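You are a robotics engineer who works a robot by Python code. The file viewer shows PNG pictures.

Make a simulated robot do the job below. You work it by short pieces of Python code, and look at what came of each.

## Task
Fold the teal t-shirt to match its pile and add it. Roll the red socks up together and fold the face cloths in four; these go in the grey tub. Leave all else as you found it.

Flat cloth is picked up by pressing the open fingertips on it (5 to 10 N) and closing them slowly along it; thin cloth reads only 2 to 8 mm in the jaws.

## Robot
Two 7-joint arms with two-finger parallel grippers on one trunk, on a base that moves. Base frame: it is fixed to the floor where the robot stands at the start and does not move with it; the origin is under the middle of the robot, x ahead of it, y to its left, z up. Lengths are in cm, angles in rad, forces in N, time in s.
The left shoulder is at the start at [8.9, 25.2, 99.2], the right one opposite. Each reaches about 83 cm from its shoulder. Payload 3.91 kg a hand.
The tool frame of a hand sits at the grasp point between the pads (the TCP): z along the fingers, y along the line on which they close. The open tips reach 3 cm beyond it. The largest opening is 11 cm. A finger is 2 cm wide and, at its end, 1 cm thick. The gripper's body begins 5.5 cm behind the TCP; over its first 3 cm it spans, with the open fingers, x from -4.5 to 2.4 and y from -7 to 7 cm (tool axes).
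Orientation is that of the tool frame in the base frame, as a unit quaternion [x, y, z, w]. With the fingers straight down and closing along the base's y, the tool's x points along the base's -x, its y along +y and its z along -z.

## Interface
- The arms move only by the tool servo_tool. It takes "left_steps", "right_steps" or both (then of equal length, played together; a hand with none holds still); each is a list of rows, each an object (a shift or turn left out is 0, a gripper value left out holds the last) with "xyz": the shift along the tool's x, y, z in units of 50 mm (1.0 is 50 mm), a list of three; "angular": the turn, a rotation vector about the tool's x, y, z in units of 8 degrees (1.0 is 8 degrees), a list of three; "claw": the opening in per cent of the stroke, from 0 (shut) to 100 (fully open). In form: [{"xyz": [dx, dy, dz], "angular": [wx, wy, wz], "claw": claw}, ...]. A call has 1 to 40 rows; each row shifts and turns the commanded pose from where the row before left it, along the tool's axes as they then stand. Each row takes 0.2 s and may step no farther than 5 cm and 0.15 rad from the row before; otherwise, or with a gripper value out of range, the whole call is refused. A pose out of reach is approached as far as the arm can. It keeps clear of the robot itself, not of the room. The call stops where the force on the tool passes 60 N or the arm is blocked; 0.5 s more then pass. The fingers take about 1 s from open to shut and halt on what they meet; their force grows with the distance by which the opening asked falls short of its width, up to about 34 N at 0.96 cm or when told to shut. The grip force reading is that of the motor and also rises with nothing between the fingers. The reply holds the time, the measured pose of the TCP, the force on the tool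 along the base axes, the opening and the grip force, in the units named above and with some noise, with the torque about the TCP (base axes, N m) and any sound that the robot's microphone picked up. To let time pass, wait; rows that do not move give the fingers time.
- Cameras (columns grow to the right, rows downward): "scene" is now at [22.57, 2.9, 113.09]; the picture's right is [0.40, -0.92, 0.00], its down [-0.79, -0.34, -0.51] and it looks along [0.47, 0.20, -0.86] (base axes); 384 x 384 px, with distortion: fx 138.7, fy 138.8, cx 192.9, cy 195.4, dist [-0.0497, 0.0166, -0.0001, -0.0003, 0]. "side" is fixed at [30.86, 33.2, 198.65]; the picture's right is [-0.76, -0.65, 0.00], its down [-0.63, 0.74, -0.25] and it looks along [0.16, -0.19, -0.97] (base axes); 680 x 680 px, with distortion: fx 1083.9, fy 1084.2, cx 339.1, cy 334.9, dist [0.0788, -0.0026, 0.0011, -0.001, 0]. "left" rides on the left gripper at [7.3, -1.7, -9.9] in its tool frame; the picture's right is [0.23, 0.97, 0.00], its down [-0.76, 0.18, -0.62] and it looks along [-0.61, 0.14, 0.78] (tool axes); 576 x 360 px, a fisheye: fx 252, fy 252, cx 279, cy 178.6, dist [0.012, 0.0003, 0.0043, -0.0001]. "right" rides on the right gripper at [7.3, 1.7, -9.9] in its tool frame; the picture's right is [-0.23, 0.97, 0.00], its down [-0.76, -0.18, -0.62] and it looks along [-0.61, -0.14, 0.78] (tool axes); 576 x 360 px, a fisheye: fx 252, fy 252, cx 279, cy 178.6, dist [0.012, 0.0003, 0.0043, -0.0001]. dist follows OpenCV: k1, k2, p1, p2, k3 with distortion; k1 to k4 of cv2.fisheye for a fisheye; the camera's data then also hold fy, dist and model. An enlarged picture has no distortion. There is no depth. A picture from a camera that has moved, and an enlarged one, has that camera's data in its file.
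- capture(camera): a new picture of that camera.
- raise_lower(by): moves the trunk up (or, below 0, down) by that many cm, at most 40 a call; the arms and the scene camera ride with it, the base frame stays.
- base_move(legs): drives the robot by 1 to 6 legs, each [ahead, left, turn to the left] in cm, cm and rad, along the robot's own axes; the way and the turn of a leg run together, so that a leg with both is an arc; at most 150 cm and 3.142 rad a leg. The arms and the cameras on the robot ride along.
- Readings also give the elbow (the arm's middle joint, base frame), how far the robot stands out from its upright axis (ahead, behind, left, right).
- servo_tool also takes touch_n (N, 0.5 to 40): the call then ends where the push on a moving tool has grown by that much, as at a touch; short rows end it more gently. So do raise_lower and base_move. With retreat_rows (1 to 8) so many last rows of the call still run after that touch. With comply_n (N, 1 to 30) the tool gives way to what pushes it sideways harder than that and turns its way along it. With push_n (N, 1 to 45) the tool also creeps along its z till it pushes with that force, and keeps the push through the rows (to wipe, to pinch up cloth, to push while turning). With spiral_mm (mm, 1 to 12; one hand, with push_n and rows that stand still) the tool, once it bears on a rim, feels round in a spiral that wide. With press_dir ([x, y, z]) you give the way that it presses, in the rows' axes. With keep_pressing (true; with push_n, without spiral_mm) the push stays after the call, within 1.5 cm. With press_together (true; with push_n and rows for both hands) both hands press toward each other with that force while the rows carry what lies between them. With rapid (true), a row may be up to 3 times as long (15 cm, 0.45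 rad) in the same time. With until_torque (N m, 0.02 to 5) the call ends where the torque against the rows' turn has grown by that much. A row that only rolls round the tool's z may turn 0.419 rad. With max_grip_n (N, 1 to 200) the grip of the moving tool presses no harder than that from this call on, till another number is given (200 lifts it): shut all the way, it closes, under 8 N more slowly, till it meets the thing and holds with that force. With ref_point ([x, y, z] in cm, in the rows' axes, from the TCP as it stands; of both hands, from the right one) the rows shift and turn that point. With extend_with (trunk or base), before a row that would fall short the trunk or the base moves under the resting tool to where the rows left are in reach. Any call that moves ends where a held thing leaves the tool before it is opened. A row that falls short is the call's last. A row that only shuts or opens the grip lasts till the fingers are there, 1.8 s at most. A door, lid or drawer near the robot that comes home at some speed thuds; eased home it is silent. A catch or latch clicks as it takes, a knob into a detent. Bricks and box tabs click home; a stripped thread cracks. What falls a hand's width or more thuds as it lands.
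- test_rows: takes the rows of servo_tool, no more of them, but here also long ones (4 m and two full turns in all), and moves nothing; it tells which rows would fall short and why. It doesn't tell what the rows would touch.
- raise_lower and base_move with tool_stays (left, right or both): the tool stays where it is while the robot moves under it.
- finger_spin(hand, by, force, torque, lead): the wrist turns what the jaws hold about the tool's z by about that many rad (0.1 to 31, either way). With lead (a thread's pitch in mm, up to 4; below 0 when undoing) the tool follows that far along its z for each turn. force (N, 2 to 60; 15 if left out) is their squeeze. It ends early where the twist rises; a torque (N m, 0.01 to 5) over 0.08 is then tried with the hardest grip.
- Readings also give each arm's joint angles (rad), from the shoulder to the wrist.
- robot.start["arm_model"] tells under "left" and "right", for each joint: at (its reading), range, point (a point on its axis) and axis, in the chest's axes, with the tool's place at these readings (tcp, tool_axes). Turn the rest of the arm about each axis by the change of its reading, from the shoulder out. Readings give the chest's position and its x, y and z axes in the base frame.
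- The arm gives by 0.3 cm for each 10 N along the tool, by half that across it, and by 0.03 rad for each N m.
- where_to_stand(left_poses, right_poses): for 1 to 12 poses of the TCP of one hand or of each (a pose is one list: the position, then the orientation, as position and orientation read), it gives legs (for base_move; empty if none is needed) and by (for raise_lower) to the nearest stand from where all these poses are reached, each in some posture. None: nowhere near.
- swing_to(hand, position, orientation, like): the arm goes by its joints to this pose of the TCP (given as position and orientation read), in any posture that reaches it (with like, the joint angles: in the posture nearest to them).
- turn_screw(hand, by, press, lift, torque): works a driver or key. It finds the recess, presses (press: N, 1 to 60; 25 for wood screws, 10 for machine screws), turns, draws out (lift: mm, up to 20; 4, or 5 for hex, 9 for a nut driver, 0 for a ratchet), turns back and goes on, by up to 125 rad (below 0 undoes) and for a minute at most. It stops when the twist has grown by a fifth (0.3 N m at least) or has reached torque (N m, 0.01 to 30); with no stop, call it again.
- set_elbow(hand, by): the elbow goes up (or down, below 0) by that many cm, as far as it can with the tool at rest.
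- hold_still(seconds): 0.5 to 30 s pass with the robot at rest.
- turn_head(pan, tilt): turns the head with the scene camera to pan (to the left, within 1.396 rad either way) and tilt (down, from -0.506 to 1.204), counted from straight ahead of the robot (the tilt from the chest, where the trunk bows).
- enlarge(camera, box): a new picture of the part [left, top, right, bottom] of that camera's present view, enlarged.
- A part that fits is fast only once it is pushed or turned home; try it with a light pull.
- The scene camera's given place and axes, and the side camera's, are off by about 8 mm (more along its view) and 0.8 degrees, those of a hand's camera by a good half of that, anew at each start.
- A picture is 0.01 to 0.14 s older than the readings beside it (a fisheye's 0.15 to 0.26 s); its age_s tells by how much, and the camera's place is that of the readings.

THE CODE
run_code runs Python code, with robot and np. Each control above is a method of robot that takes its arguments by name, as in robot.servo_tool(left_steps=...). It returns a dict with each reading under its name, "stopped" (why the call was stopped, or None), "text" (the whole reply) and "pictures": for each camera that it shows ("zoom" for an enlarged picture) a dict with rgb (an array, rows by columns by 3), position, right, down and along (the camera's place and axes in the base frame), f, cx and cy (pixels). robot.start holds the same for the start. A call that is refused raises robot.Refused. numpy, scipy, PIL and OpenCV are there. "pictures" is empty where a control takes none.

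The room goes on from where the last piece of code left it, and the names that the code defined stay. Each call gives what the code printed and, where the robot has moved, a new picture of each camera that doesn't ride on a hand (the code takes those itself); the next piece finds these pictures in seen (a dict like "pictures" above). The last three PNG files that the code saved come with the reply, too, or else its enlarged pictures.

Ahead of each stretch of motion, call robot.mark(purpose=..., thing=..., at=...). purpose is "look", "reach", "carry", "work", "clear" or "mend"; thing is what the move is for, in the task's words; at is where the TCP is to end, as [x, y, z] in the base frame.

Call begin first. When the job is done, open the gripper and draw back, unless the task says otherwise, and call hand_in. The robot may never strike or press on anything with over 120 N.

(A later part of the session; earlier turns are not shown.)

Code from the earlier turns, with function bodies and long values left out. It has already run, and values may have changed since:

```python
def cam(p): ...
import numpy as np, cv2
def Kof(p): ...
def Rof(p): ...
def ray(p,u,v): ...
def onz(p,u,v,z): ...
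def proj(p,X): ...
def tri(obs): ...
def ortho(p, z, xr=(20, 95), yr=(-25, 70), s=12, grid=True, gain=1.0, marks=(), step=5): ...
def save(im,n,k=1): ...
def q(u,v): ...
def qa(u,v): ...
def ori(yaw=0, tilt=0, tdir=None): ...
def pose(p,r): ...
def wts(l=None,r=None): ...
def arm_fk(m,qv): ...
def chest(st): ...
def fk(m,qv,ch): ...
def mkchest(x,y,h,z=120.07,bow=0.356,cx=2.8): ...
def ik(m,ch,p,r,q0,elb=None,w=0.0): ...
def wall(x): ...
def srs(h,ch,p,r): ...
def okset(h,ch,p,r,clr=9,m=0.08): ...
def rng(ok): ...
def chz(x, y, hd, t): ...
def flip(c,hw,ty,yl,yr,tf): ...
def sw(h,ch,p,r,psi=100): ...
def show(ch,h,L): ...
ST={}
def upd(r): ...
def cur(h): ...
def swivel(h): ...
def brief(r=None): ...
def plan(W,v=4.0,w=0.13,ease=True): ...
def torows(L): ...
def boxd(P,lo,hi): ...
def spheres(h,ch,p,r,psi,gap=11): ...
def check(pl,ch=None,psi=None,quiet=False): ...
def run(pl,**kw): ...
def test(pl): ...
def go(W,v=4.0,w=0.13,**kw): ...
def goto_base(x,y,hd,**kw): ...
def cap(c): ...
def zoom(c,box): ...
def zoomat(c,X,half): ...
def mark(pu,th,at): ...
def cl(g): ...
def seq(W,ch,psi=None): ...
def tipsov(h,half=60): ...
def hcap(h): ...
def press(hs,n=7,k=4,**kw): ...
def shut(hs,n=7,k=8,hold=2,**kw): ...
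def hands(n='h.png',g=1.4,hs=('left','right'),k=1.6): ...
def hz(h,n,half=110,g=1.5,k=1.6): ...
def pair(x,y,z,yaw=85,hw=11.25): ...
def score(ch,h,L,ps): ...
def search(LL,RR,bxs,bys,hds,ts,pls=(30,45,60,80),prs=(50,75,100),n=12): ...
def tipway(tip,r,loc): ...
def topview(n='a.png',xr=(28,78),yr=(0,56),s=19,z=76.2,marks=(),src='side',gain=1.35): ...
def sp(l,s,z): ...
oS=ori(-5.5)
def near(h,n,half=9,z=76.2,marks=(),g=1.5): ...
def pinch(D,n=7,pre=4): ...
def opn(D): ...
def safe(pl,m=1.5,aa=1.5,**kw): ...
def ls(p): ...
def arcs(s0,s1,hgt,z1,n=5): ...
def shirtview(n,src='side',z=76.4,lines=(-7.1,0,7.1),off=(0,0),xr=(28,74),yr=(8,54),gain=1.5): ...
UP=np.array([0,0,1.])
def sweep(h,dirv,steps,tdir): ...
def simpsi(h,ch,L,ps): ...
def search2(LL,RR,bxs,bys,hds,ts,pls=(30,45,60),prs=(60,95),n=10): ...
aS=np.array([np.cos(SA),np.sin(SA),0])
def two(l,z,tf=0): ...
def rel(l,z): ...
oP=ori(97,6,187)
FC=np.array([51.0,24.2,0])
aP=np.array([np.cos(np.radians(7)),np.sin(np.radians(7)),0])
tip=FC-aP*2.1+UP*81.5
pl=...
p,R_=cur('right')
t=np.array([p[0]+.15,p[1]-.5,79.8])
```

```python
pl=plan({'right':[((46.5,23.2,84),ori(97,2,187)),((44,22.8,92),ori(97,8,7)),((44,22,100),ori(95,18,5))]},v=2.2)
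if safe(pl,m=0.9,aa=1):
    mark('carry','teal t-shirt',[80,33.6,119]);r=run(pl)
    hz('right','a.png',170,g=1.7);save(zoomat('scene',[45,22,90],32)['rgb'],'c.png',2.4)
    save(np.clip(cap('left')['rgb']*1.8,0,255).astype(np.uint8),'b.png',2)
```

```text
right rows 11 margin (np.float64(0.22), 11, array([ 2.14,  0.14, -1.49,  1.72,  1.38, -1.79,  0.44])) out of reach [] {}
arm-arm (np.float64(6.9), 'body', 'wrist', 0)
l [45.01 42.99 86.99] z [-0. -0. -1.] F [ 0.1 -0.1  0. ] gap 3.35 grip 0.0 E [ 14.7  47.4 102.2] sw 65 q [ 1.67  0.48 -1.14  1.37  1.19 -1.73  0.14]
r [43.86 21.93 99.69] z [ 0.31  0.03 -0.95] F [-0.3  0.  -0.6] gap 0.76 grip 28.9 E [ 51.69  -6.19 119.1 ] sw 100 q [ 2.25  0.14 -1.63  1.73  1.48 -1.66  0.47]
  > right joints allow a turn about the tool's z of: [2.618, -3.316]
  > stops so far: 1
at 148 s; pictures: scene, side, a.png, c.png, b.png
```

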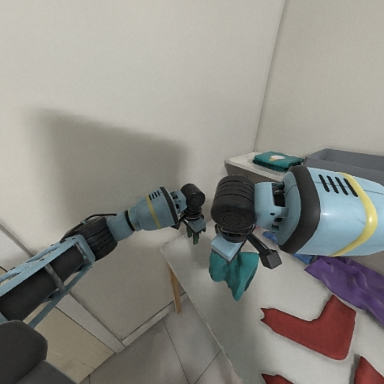

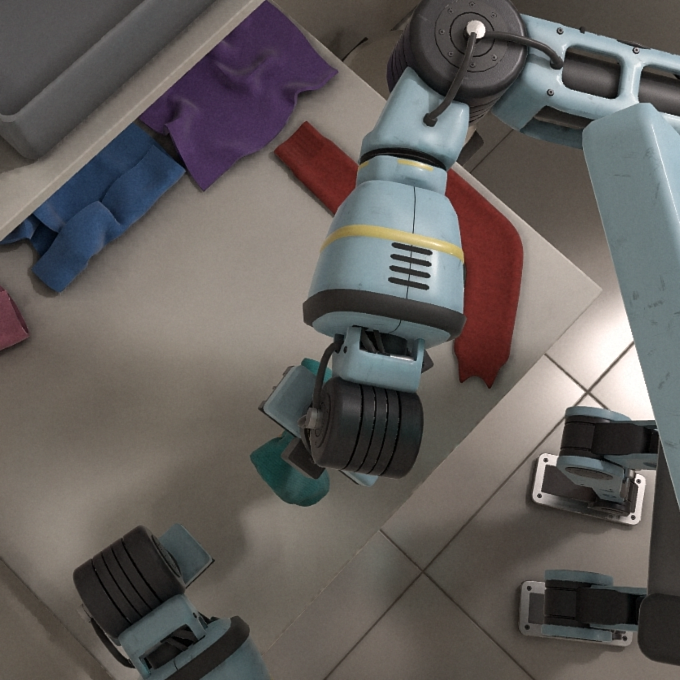

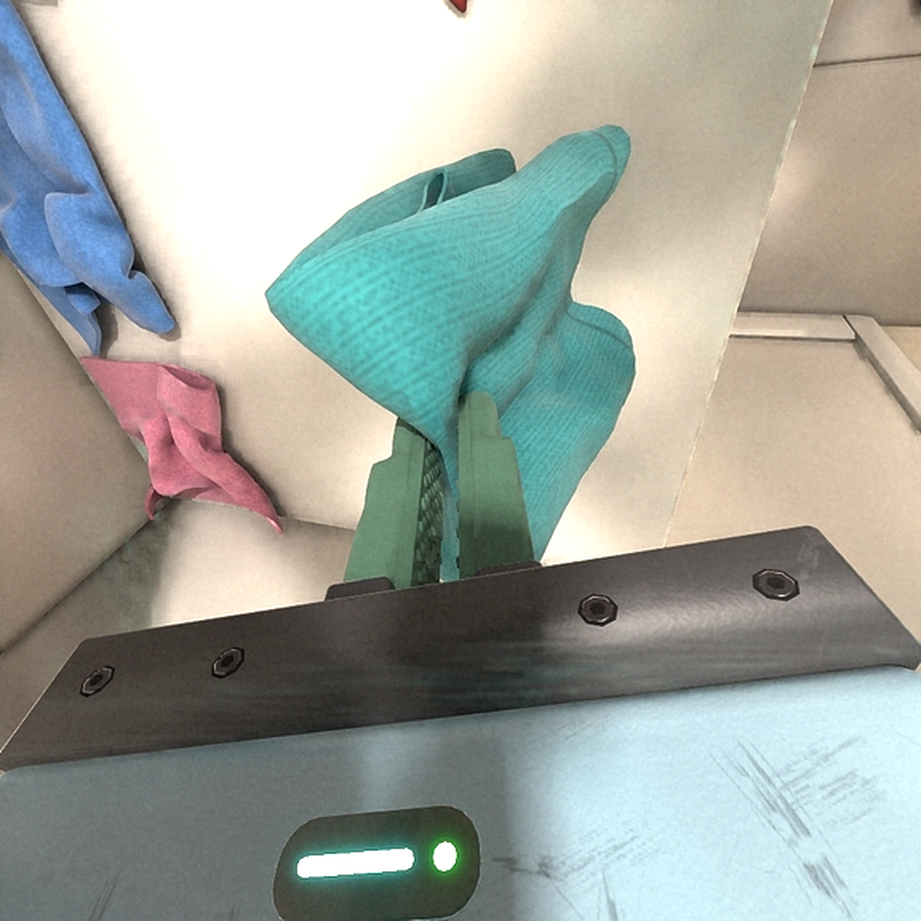

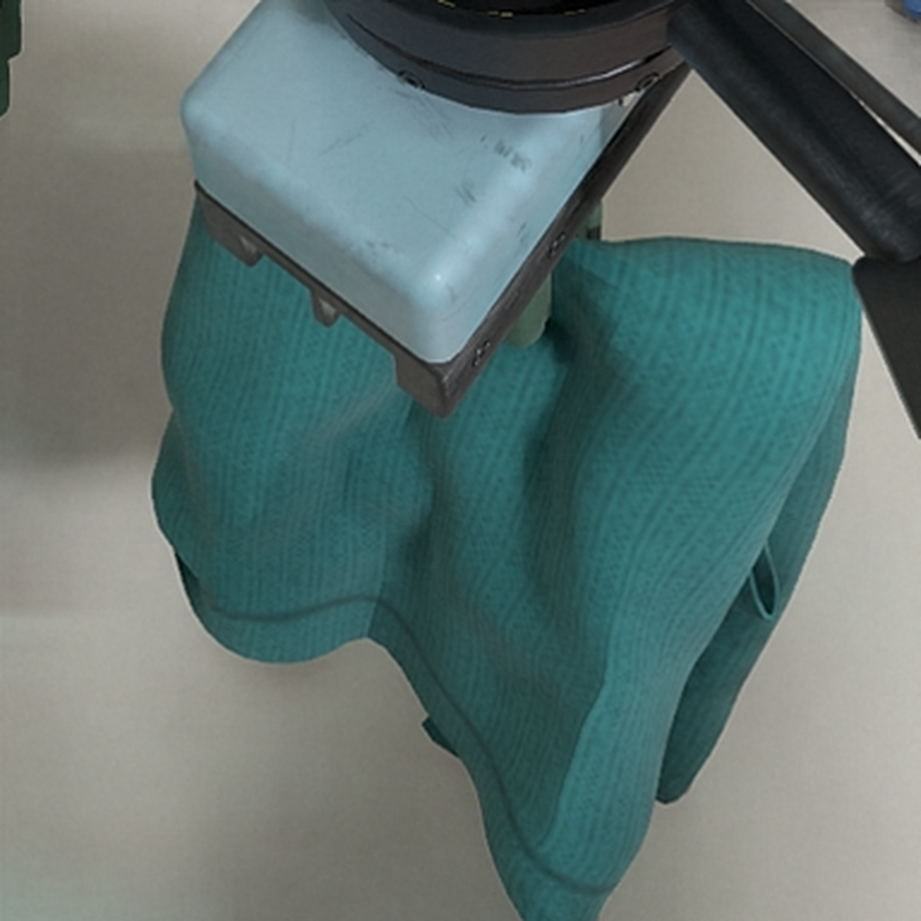

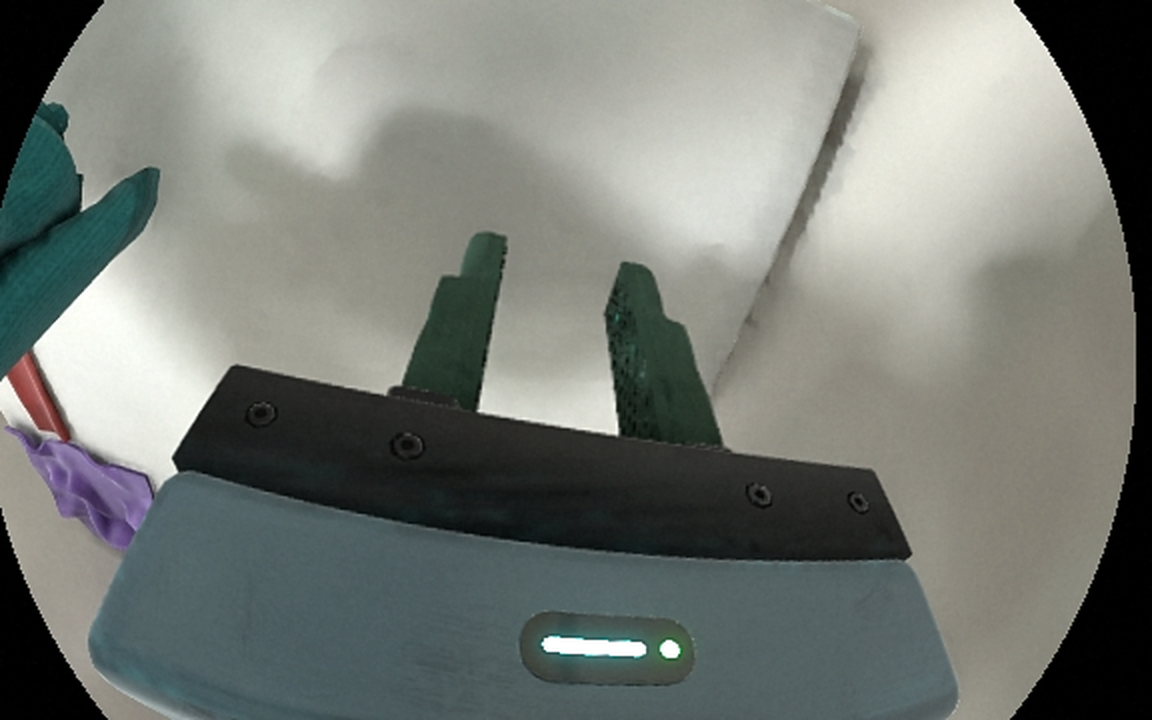

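```python
print(simpsi('left',chz(3.95,-3.6,31,26),[cur('left')],65),[simpsi('left',chz(3.95+6.5*f,-3.6+10.1*f,31+19*f,26),[cur('left')],65) for f in(.33,.66,1)])
mark('carry','teal t-shirt',[80,33.6,119])
r=upd(robot.raise_lower(by=11.5,tool_stays='left'));brief(r);print(ST['chest position'],ST['chest axes'])
def oT(th,yaw=-3): return ori(90+yaw,th,yaw)
pl=plan({'right':[((50,26,120),oT(40,0)),((59,30,130),oT(62))]},v=3)
if not r['stopped'] and safe(pl,m=1.5,aa=1.5):
    r=run(pl)
    print([simpsi('right',chz(3.95+6.5*f,-3.6+10.1*f,31+19*f,25.5),[cur('right')],swivel('right')) for f in(.33,.66,1)])
```

```text
(np.float64(7.1), np.float64(0.53), [65]) [(np.float64(6.5), np.float64(0.52), [65]), (np.float64(5.9), np.float64(0.5), [65]), (np.float64(4.7), np.float64(0.4), [65])]
l [45.03 43.   86.84] z [-0. -0. -1.] F [0.2 0.3 0. ] gap 3.35 grip 0.1 E [ 15.21  39.   112.2 ] sw 70 q [ 1.31  0.26 -1.27  0.78  1.16 -1.41 -0.14]
r [ 43.91  21.95 111.01] z [ 0.31  0.03 -0.95] F [-0.1 -0.1 -0.4] gap 0.76 grip 28.2 E [ 47.    -7.59 123.71] sw 80 q [ 1.68  0.1  -1.38  1.53  1.2  -1.84  0.24]
  > stops so far: 1
[3.6, -4.09, 125.45] [[0.8425, 0.5119, -0.1678], [-0.5193, 0.8546, -0.0001], [0.1434, 0.0872, 0.9858]]
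right rows 10 margin (np.float64(0.06), 5, array([ 1.79, -0.07, -1.32,  1.24,  0.78, -1.95,  0.05])) out of reach [] {}
arm-arm (np.float64(11.3), 'fore', 'body', 2)
l [45.04 42.97 86.96] z [-0. -0. -1.] F [ 0.2  0.  -0.1] gap 3.35 grip 0.0 E [ 15.2   38.9  112.32] sw 70 q [ 1.31  0.25 -1.28  0.78  1.16 -1.41 -0.14]
r [ 58.97  29.9  130.18] z [ 0.88 -0.05 -0.47] F [-0.2 -0.3 -0.7] gap 0.7 grip 26.2 E [ 37.98   0.49 134.88] sw 105 q [ 2.06 -0.26 -1.69  0.72  0.85 -1.62 -0.08]
  > right joints allow a turn about the tool's z of: [3.316, -0.698]
  > stops so far: 1
[(np.float64(29.6), np.float64(0.23), [120]), (np.float64(29.0), np.float64(0.11), [120]), (np.float64(28.0), np.float64(0.01), [120])]
at 154 s; pictures: scene, side
```

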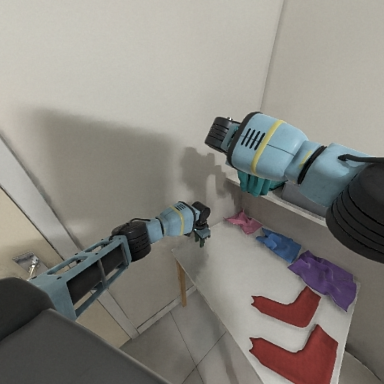

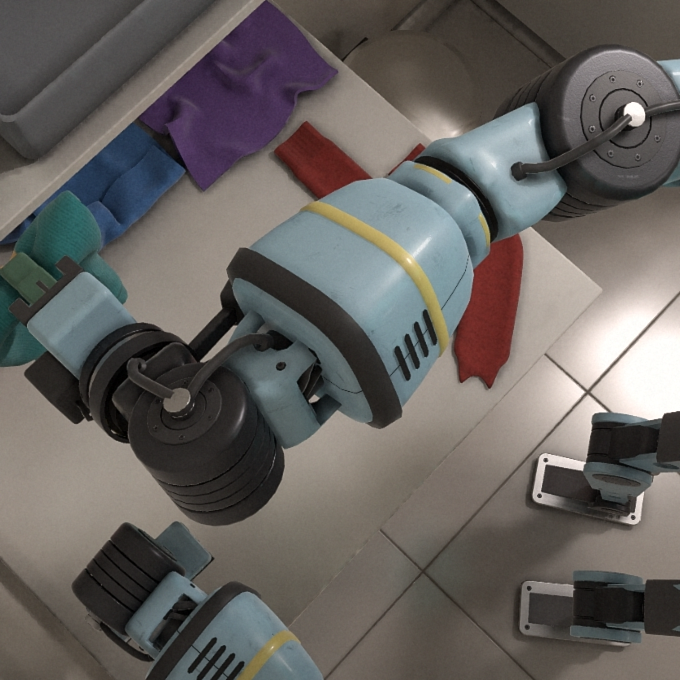

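```python
r=goto_base(7,1.5,40,tool_stays='both')
pl=plan({'right':[((73,33.3,133),oT(65))]},v=3)
if not r['stopped'] and safe(pl,m=1.5,aa=1.5):
    r=run(pl)
    print([simpsi(h,chz(10.5,6.5,48,25.5),[cur(h)],swivel(h)) for h in('left','right')])
    r=goto_base(10.5,6.5,48,tool_stays='both')
    save(np.clip(cap('right')['rgb']*1.3,0,255).astype(np.uint8),'a.png',2);save(zoomat('scene',[80,33,120],36)['rgb'],'c.png',2.4)
```

```text
l [45.13 42.92 86.91] z [-0.  0. -1.] F [ 0.1  0.2 -0.1] gap 3.35 grip 0.1 E [ 14.8   41.51 111.29] sw 70 q [ 1.29  0.1  -1.31  0.87  1.09 -1.44 -0.05]
r [ 59.06  29.78 130.14] z [ 0.88 -0.05 -0.47] F [-0.2 -0.1 -0.2] gap 0.7 grip 26.1 E [ 49.8    0.91 137.11] sw 105 q [ 2.11  0.17 -1.68  1.4   0.88 -1.93  0.17]
  > stops so far: 1
base [7.28, 0.95, 0.696]
right rows 6 margin (np.float64(0.07), 0, array([ 2.11,  0.17, -1.67,  1.4 ,  0.88, -1.94,  0.17])) out of reach [] {}
arm-arm (np.float64(18.0), 'wrist', 'body', 0)
l [45.11 42.93 86.96] z [-0.  0. -1.] F [0.1 0.2 0. ] gap 3.35 grip 0.0 E [ 14.82  41.38 111.41] sw 70 q [ 1.28  0.1  -1.31  0.87  1.09 -1.44 -0.06]
r [ 72.96  33.3  133.02] z [ 0.9  -0.05 -0.43] F [-0.4  0.2 -0.5] gap 0.68 grip 26.1 E [ 46.8    5.19 135.69] sw 105 q [ 2.07  0.01 -1.77  0.69  0.82 -1.49 -0.2 ]
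  > right joints allow a turn about the tool's z of: [3.316, -2.793]
  > stops so far: 1
[(np.float64(2.9), np.float64(0.46), [70]), (np.float64(25.7), np.float64(0.26), [115])]
l [45.04 42.93 86.89] z [-0. -0. -1.] F [-0.2  0.2  0. ] gap 3.35 grip 0.1 E [ 14.51  44.69 110.  ] sw 65 q [ 1.24 -0.01 -1.35  1.    1.04 -1.49  0.04]
r [ 72.94  33.31 133.06] z [ 0.9  -0.05 -0.42] F [-0.3  0.  -0.2] gap 0.68 grip 26.0 E [ 58.12   3.6  137.91] sw 105 q [ 2.18  0.47 -1.78  1.4   0.82 -1.8   0.03]
  > stops so far: 1
base [10.49, 6.93, 0.838]
at 165 s; pictures: scene, side, a.png, c.png
```

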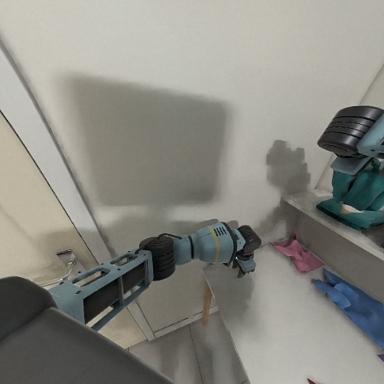

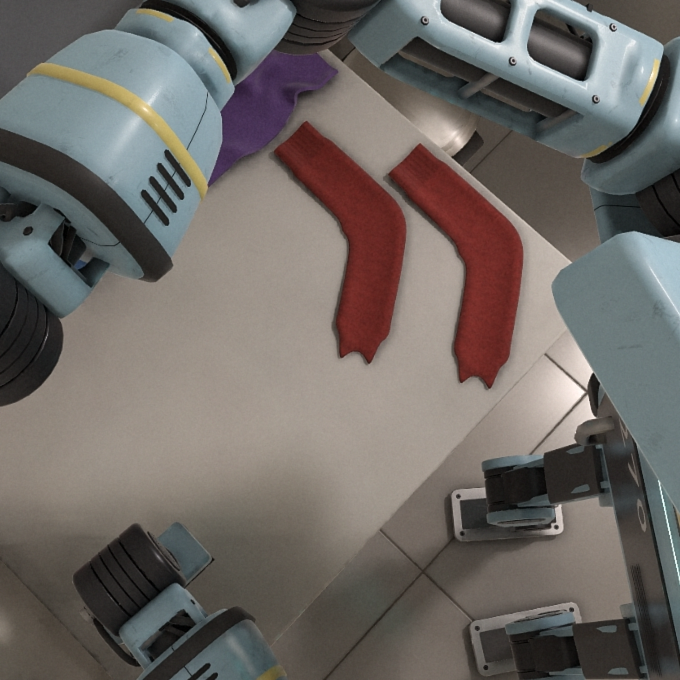

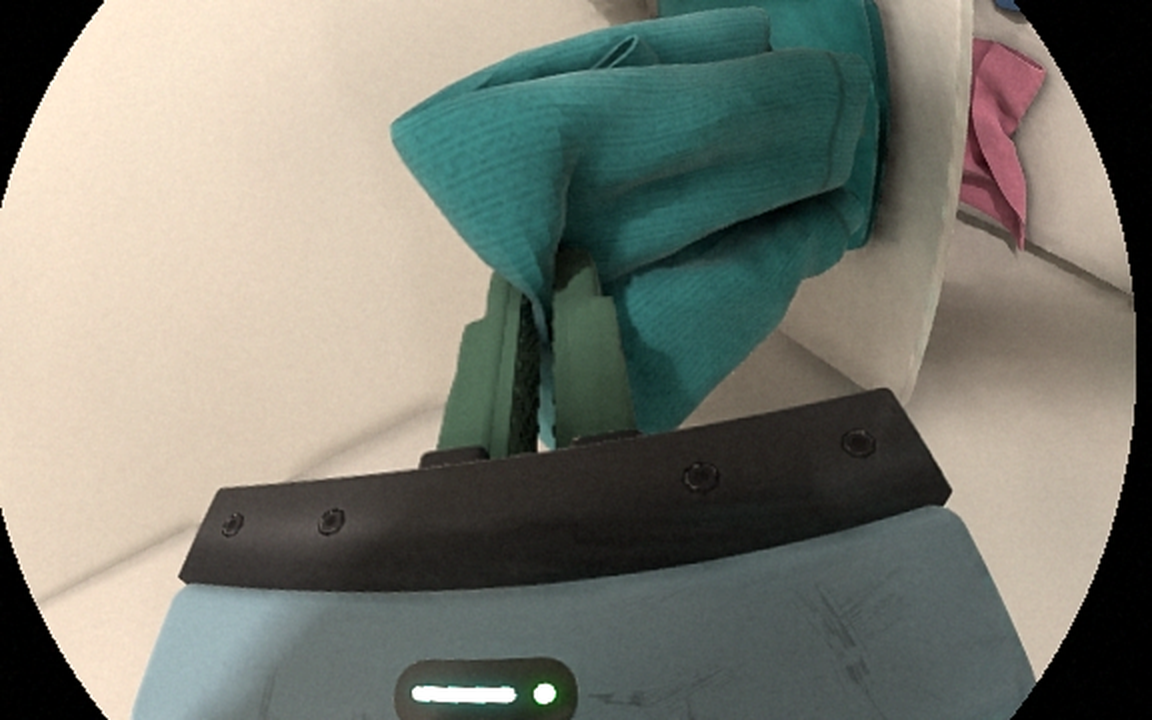

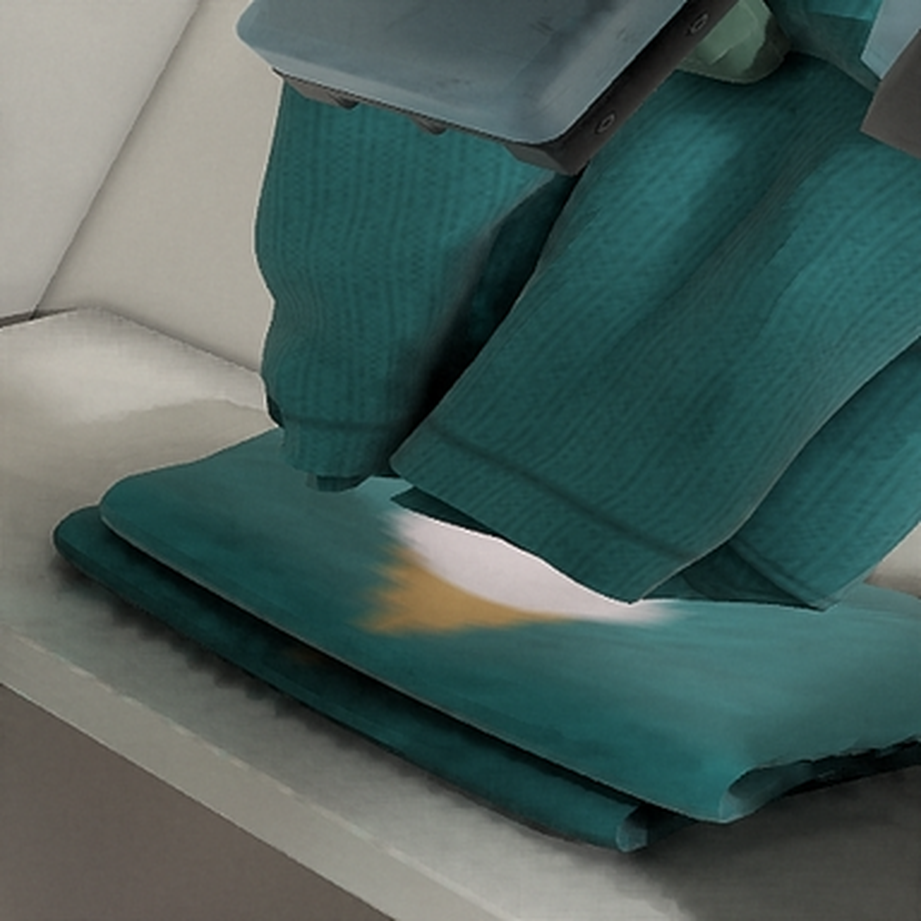

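```python
zs_=zoomat('scene',[80,33,120],36);pr_=hcap('right')
def qq(u,v,k): return ((u+.5)/k-.5,(v+.5)/k-.5)
for nm,a,b in(('hem R',(635,603),(866,60)),('pleat',(392,465),(850,185)),('shoulder R',(825,608),(770,12)),('hem L',(290,455),(835,265))):
    print(nm,tri([(zs_,*qq(*a,2.4)),(pr_,*qq(*b,2))]))
mark('look','pile of t-shirts',cur('right')[0])
r=upd(robot.turn_head(pan=-0.55,tilt=0.55))
z=zoomat('scene',[82,33,122],40);save(z['rgb'],'c.png',2.4)
save(ortho(z,114.5,xr=(72,102),yr=(18,50),s=28,gain=1.3),'a.png')
save(ortho(pr_,114.5,xr=(72,102),yr=(18,50),s=28,gain=1.3),'b.png')
```

```text
hem R (array([ 72.51,  28.39, 120.9 ]), [0.06, 0.06])
pleat (array([ 73.15,  33.03, 121.34]), [0.42, 0.42])
shoulder R (array([ 76.48,  26.73, 120.84]), [0.05, 0.05])
hem L (array([ 74.26,  35.95, 120.45]), [0.48, 0.48])
at 166 s; pictures: scene, side, c.png, a.png, b.png
```

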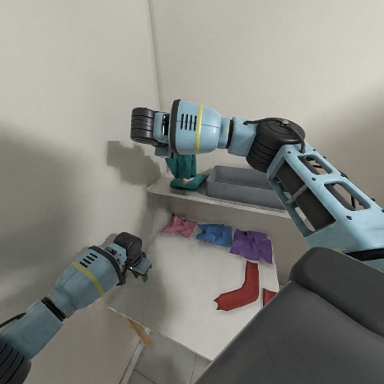

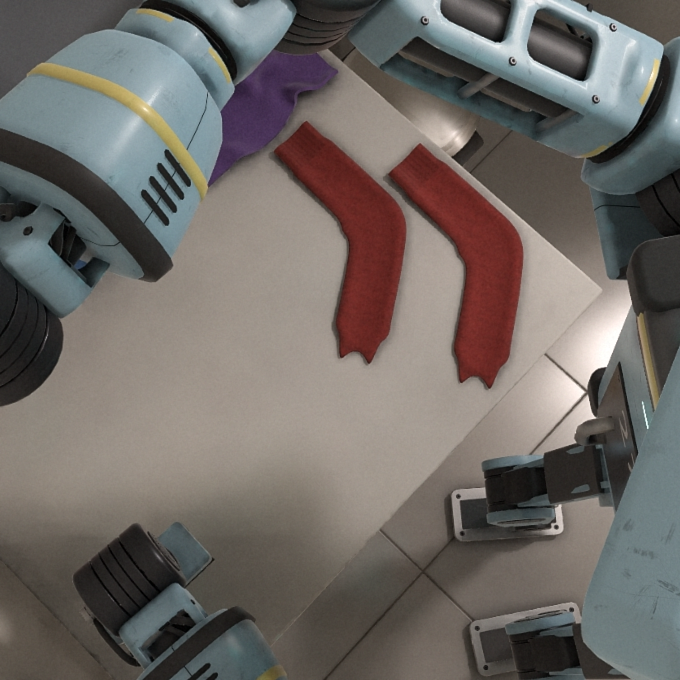

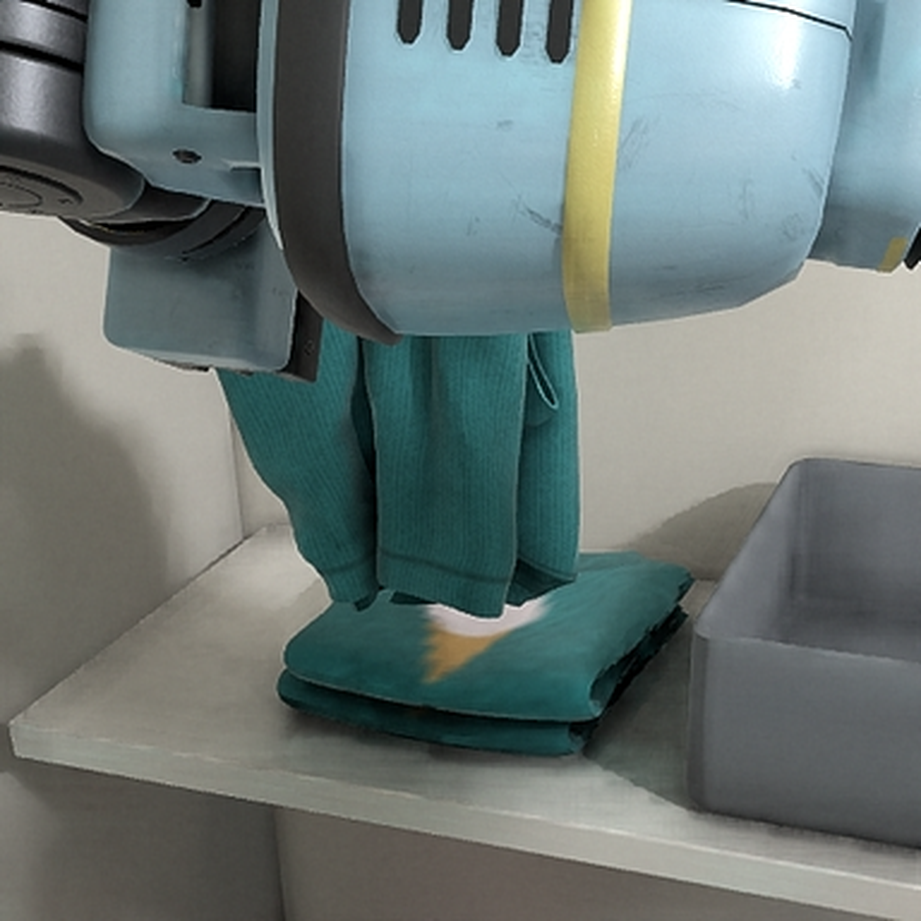

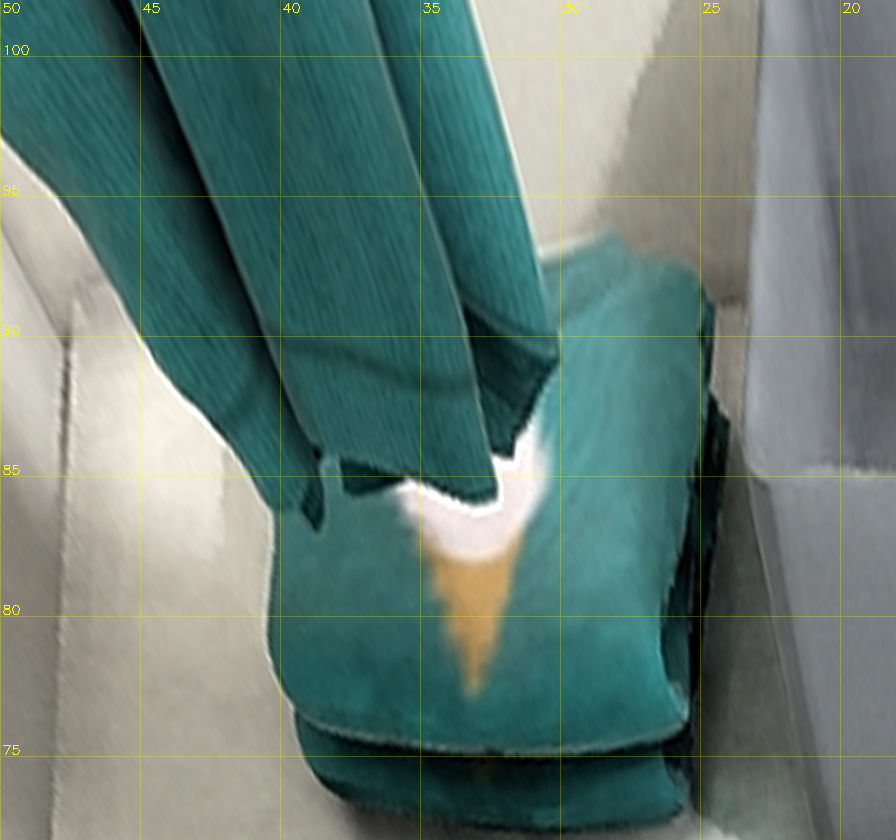

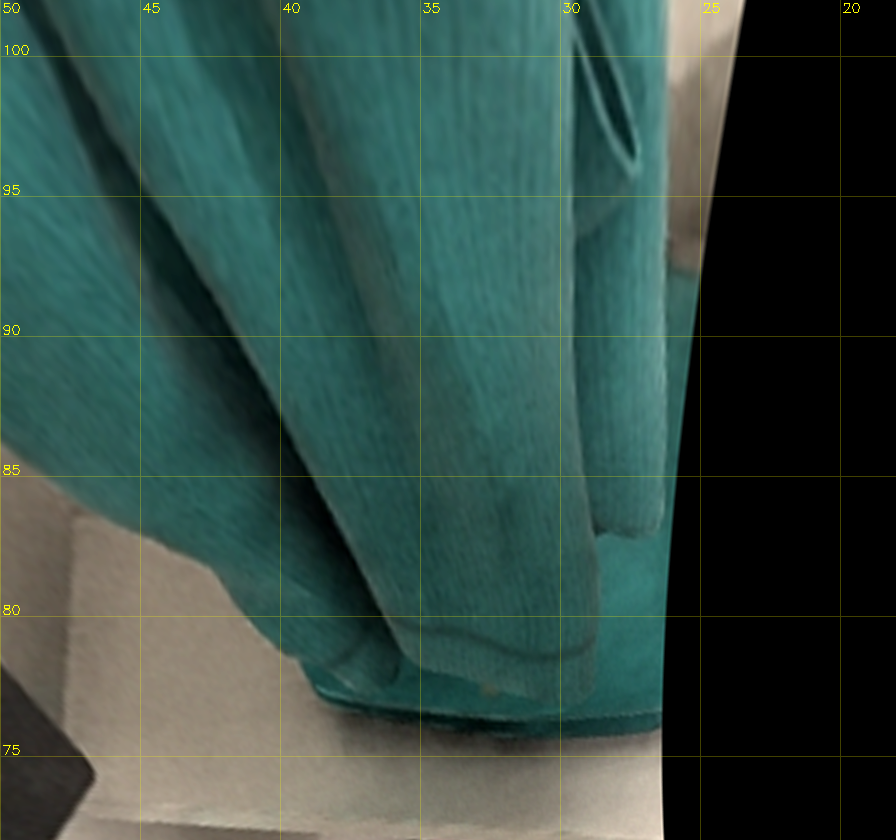

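```python
print(onz(cap('side'),487,485,45),onz(cap('side'),600,470,72))
def tp(x,y,z,th,yaw=-3): r_=oT(th,yaw);return (tipway((x,y,z),r_,[0,0,3]),r_)
pl=plan({'left':[((52,37.5,86),)],'right':[tp(77,33.2,132.5,36)]},v=3)
if safe(pl,m=1.5,aa=1.5):
    mark('carry','teal t-shirt',[80,33.6,119]);r=run(pl)
    S_=[simpsi(h,chz(13.5,14.5,48,25.5),[cur(h)],swivel(h)) for h in('left','right')];print(S_)
    print(simpsi('right',chz(13.5,14.5,48,25.5),[tp(94,33.2,129,36),tp(88,33.2,123,50),tp(82,33.5,116.5,65),tp(75,33.8,119,65)],100))
    save(np.clip(cap('right')['rgb']*1.3,0,255).astype(np.uint8),'a.png',2);save(zoomat('scene',[78,33,124],40)['rgb'],'c.png',2.4)
```

```text
[26.15  6.62 45.  ] [18.14  1.39 72.  ]
left rows 5 margin (np.float64(0.06), 4, array([ 1.3 , -0.35, -1.38,  0.49,  1.07, -1.37, -0.09])) out of reach [5] {'lwall': (5.3, 'body', 0)}
right rows 5 margin (np.float64(0.21), 0, array([ 2.19,  0.47, -1.8 ,  1.4 ,  0.83, -1.79,  0.04])) out of reach [] {}
arm-arm (np.float64(24.6), 'wrist', 'body', 0)
left hand would fall short: row 4, 5 (row 4: the arm would meet the robot's body; short by 1.0 cm and 0.0 rad; the last pose is in reach with the trunk moved by -10.0 cm; with extend_with the robot looks for a place from which the rows are in reach)
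NOT SAFE
at 166 s; pictures: scene, side
```

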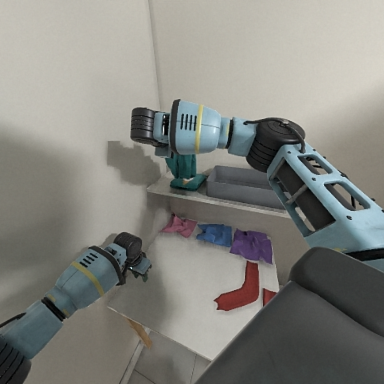

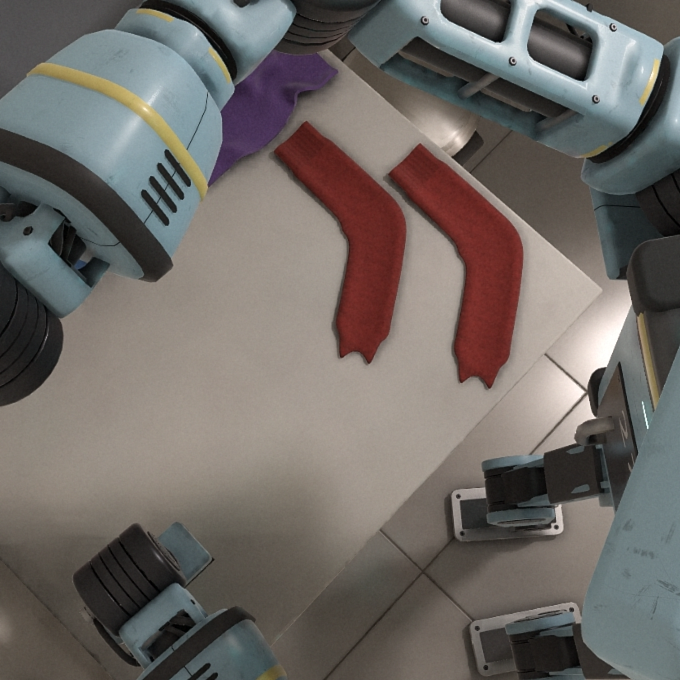

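```python
pl=plan({'left':[((49,41,85.5),)],'right':[tp(77,33.2,132.5,38)]},v=3)
if safe(pl,m=1.5,aa=1.5):
    mark('carry','teal t-shirt',[80,33.6,119]);r=run(pl)
    S_=[simpsi(h,chz(13.5,11.5,48,25.5),[cur(h)],swivel(h)) for h in('left','right')];print(S_)
    print(simpsi('right',chz(13.5,11.5,48,25.5),[tp(94,33.2,129,38),tp(88,33.2,123,50),tp(82,33.5,116.5,65),tp(75,33.8,119,65)],100))
    save(np.clip(cap('right')['rgb']*1.3,0,255).astype(np.uint8),'a.png',2);zs_=zoomat('scene',[78,33,124],40);save(zs_['rgb'],'c.png',2.4);pr_=hcap('right')
```

```text
left rows 5 margin (np.float64(0.19), 5, array([ 1.27, -0.21, -1.37,  0.67,  1.05, -1.4 , -0.06])) out of reach [] {'lwall': (5.3, 'body', 0)}
right rows 5 margin (np.float64(0.21), 0, array([ 2.19,  0.47, -1.8 ,  1.4 ,  0.83, -1.79,  0.04])) out of reach [] {}
arm-arm (np.float64(24.6), 'wrist', 'body', 0)
l [48.97 41.04 85.53] z [-0. -0. -1.] F [ 0.   0.1 -0.1] gap 3.35 grip 0.0 E [ 18.9   39.5  111.21] sw 65 q [ 1.26 -0.21 -1.34  0.67  1.03 -1.41 -0.07]
r [ 75.09  33.31 134.87] z [ 0.62 -0.03 -0.79] F [-0.2  0.  -0.5] gap 0.68 grip 26.0 E [ 56.7    5.89 138.49] sw 90 q [ 2.17  0.39 -1.59  0.95  1.14 -1.79 -0.29]
  > left joints allow a turn about the tool's z of: [2.967, -3.142]
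  > right joints allow a turn about the tool's z of: [3.491, -2.618]
  > stops so far: 1
[(np.float64(0.9), np.float64(0.36), [65]), (np.float64(25.5), np.float64(0.28), [110])]
(np.float64(12.3), np.float64(0.23), [100, 100, 105, 120])
at 169 s; pictures: scene, side, a.png, c.png
```

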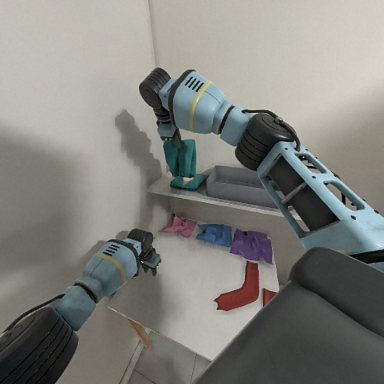

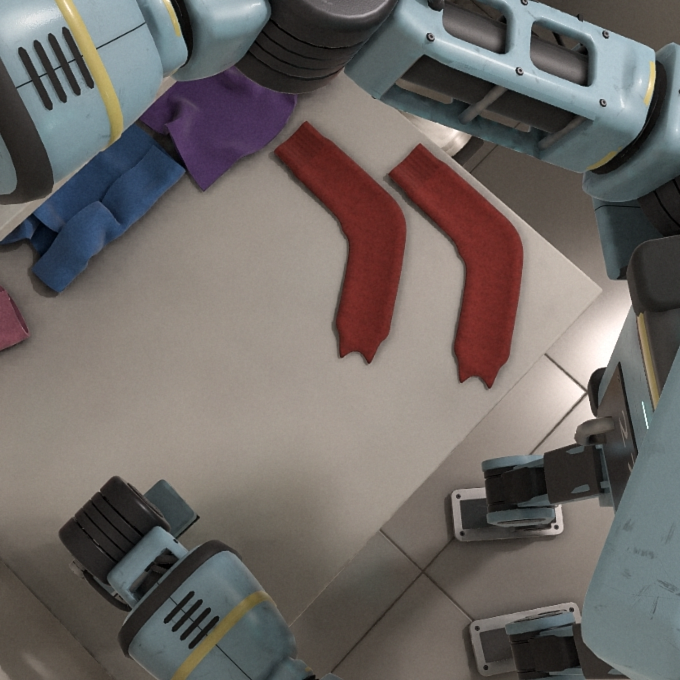

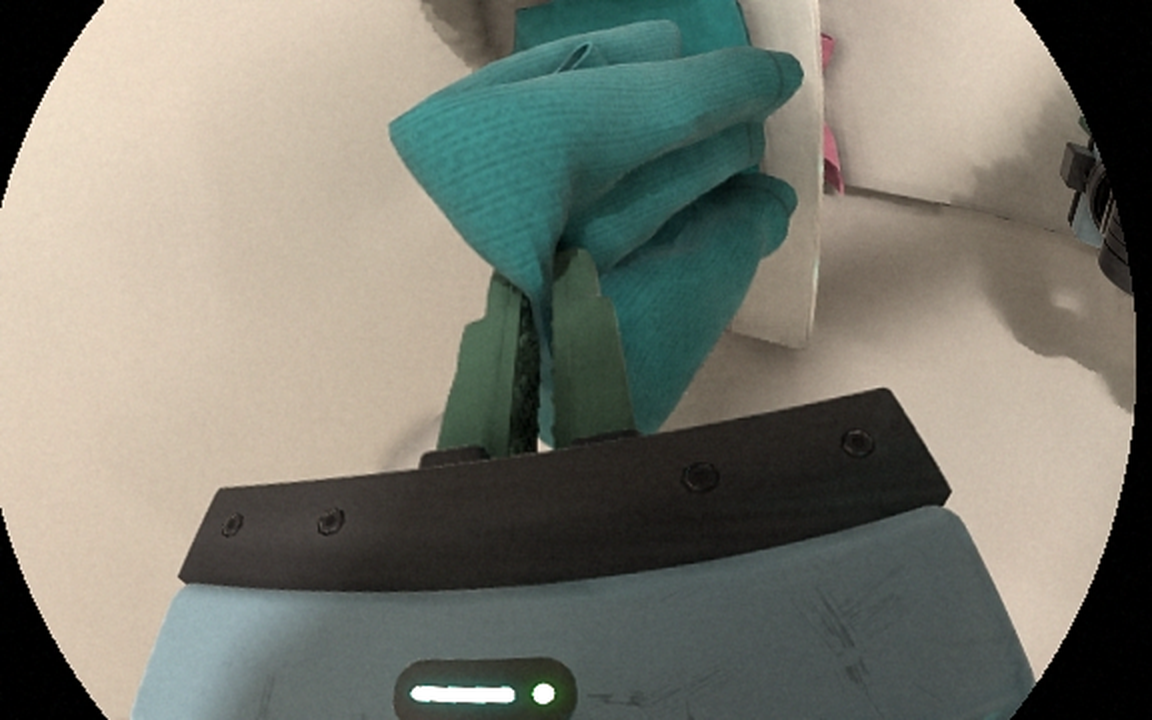

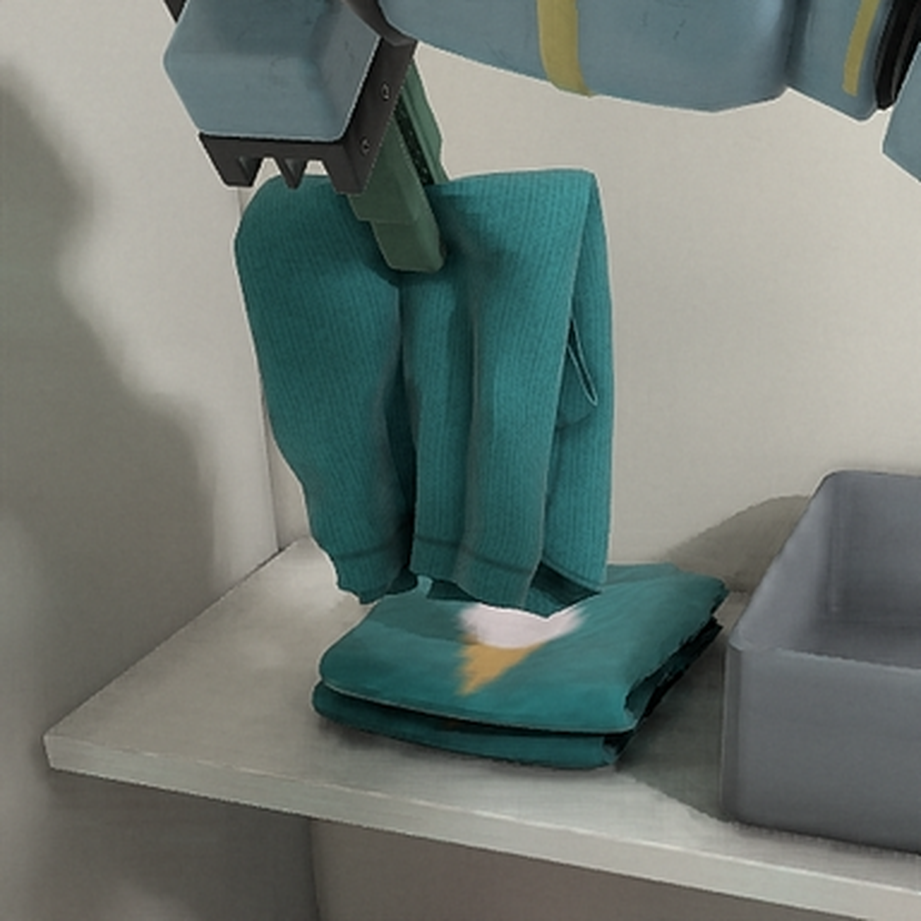

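```python
for nm,a,b in(('hem R',(520,603),(802,72)),('hem L',(365,603),(795,200)),('shoulder R',(603,588),(678,25)),('fold R',(595,175),(390,130))):
    print(nm,tri([(zs_,*qq(*a,2.4)),(pr_,*qq(*b,2))]))
r=goto_base(13.2,10.4,48,tool_stays='both')
pl=plan({'right':[tp(86,33.1,132,44),tp(94.3,32.9,130,48)]},v=2)
if not r['stopped'] and safe(pl,m=0.8,aa=1.5):
    r=run(pl)
    pr_=hcap('right');save(np.clip(pr_['rgb']*1.3,0,255).astype(np.uint8),'a.png',2);zs_=zoomat('scene',[88,33,121],32);save(zs_['rgb'],'c.png',2.4)
    save(ortho(pr_,114.5,xr=(72,102),yr=(18,50),s=28,gain=1.3),'b.png')
```

```text
hem R (array([ 72.16,  29.09, 121.36]), [0.28, 0.28])
hem L (array([ 73.21,  35.43, 120.07]), [0.08, 0.08])
shoulder R (array([ 77.65,  27.11, 119.91]), [0.02, 0.02])
fold R (array([ 76.82,  27.27, 135.6 ]), [0.06, 0.06])
l [49.01 40.94 85.49] z [-0. -0. -1.] F [0.1 0.3 0.1] gap 3.35 grip 0.1 E [ 18.79  45.19 108.8 ] sw 60 q [ 1.2  -0.1  -1.36  0.99  0.99 -1.49  0.13]
r [ 75.09  33.2  134.85] z [ 0.61 -0.03 -0.79] F [-0.1  0.  -0.4] gap 0.68 grip 25.9 E [ 61.21   5.08 138.7 ] sw 90 q [ 2.21  0.53 -1.58  1.23  1.19 -1.88 -0.16]
  > stops so far: 1
base [13.15, 10.54, 0.836]
right rows 10 margin (np.float64(0.1), 0, array([ 2.18,  0.53, -1.54,  1.23,  1.15, -1.9 , -0.17])) out of reach [] {}
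arm-arm (np.float64(30.0), 'wrist', 'body', 0)
l [49.03 40.93 85.52] z [-0. -0. -1.] F [0.  0.3 0. ] gap 3.35 grip 0.2 E [ 18.8   45.18 108.9 ] sw 60 q [ 1.2  -0.1  -1.36  0.99  0.99 -1.49  0.13]
r [ 92.08  32.9  132.05] z [ 0.74 -0.04 -0.67] F [-0.3  0.  -0.4] gap 0.68 grip 26.1 E [ 60.11  10.3  135.5 ] sw 90 q [ 2.08  0.39 -1.64  0.57  0.97 -1.43 -0.56]
  > right joints allow a turn about the tool's z of: [3.665, -2.443]
  > stops so far: 1
at 175 s; pictures: scene, side, a.png, c.png, b.png
```

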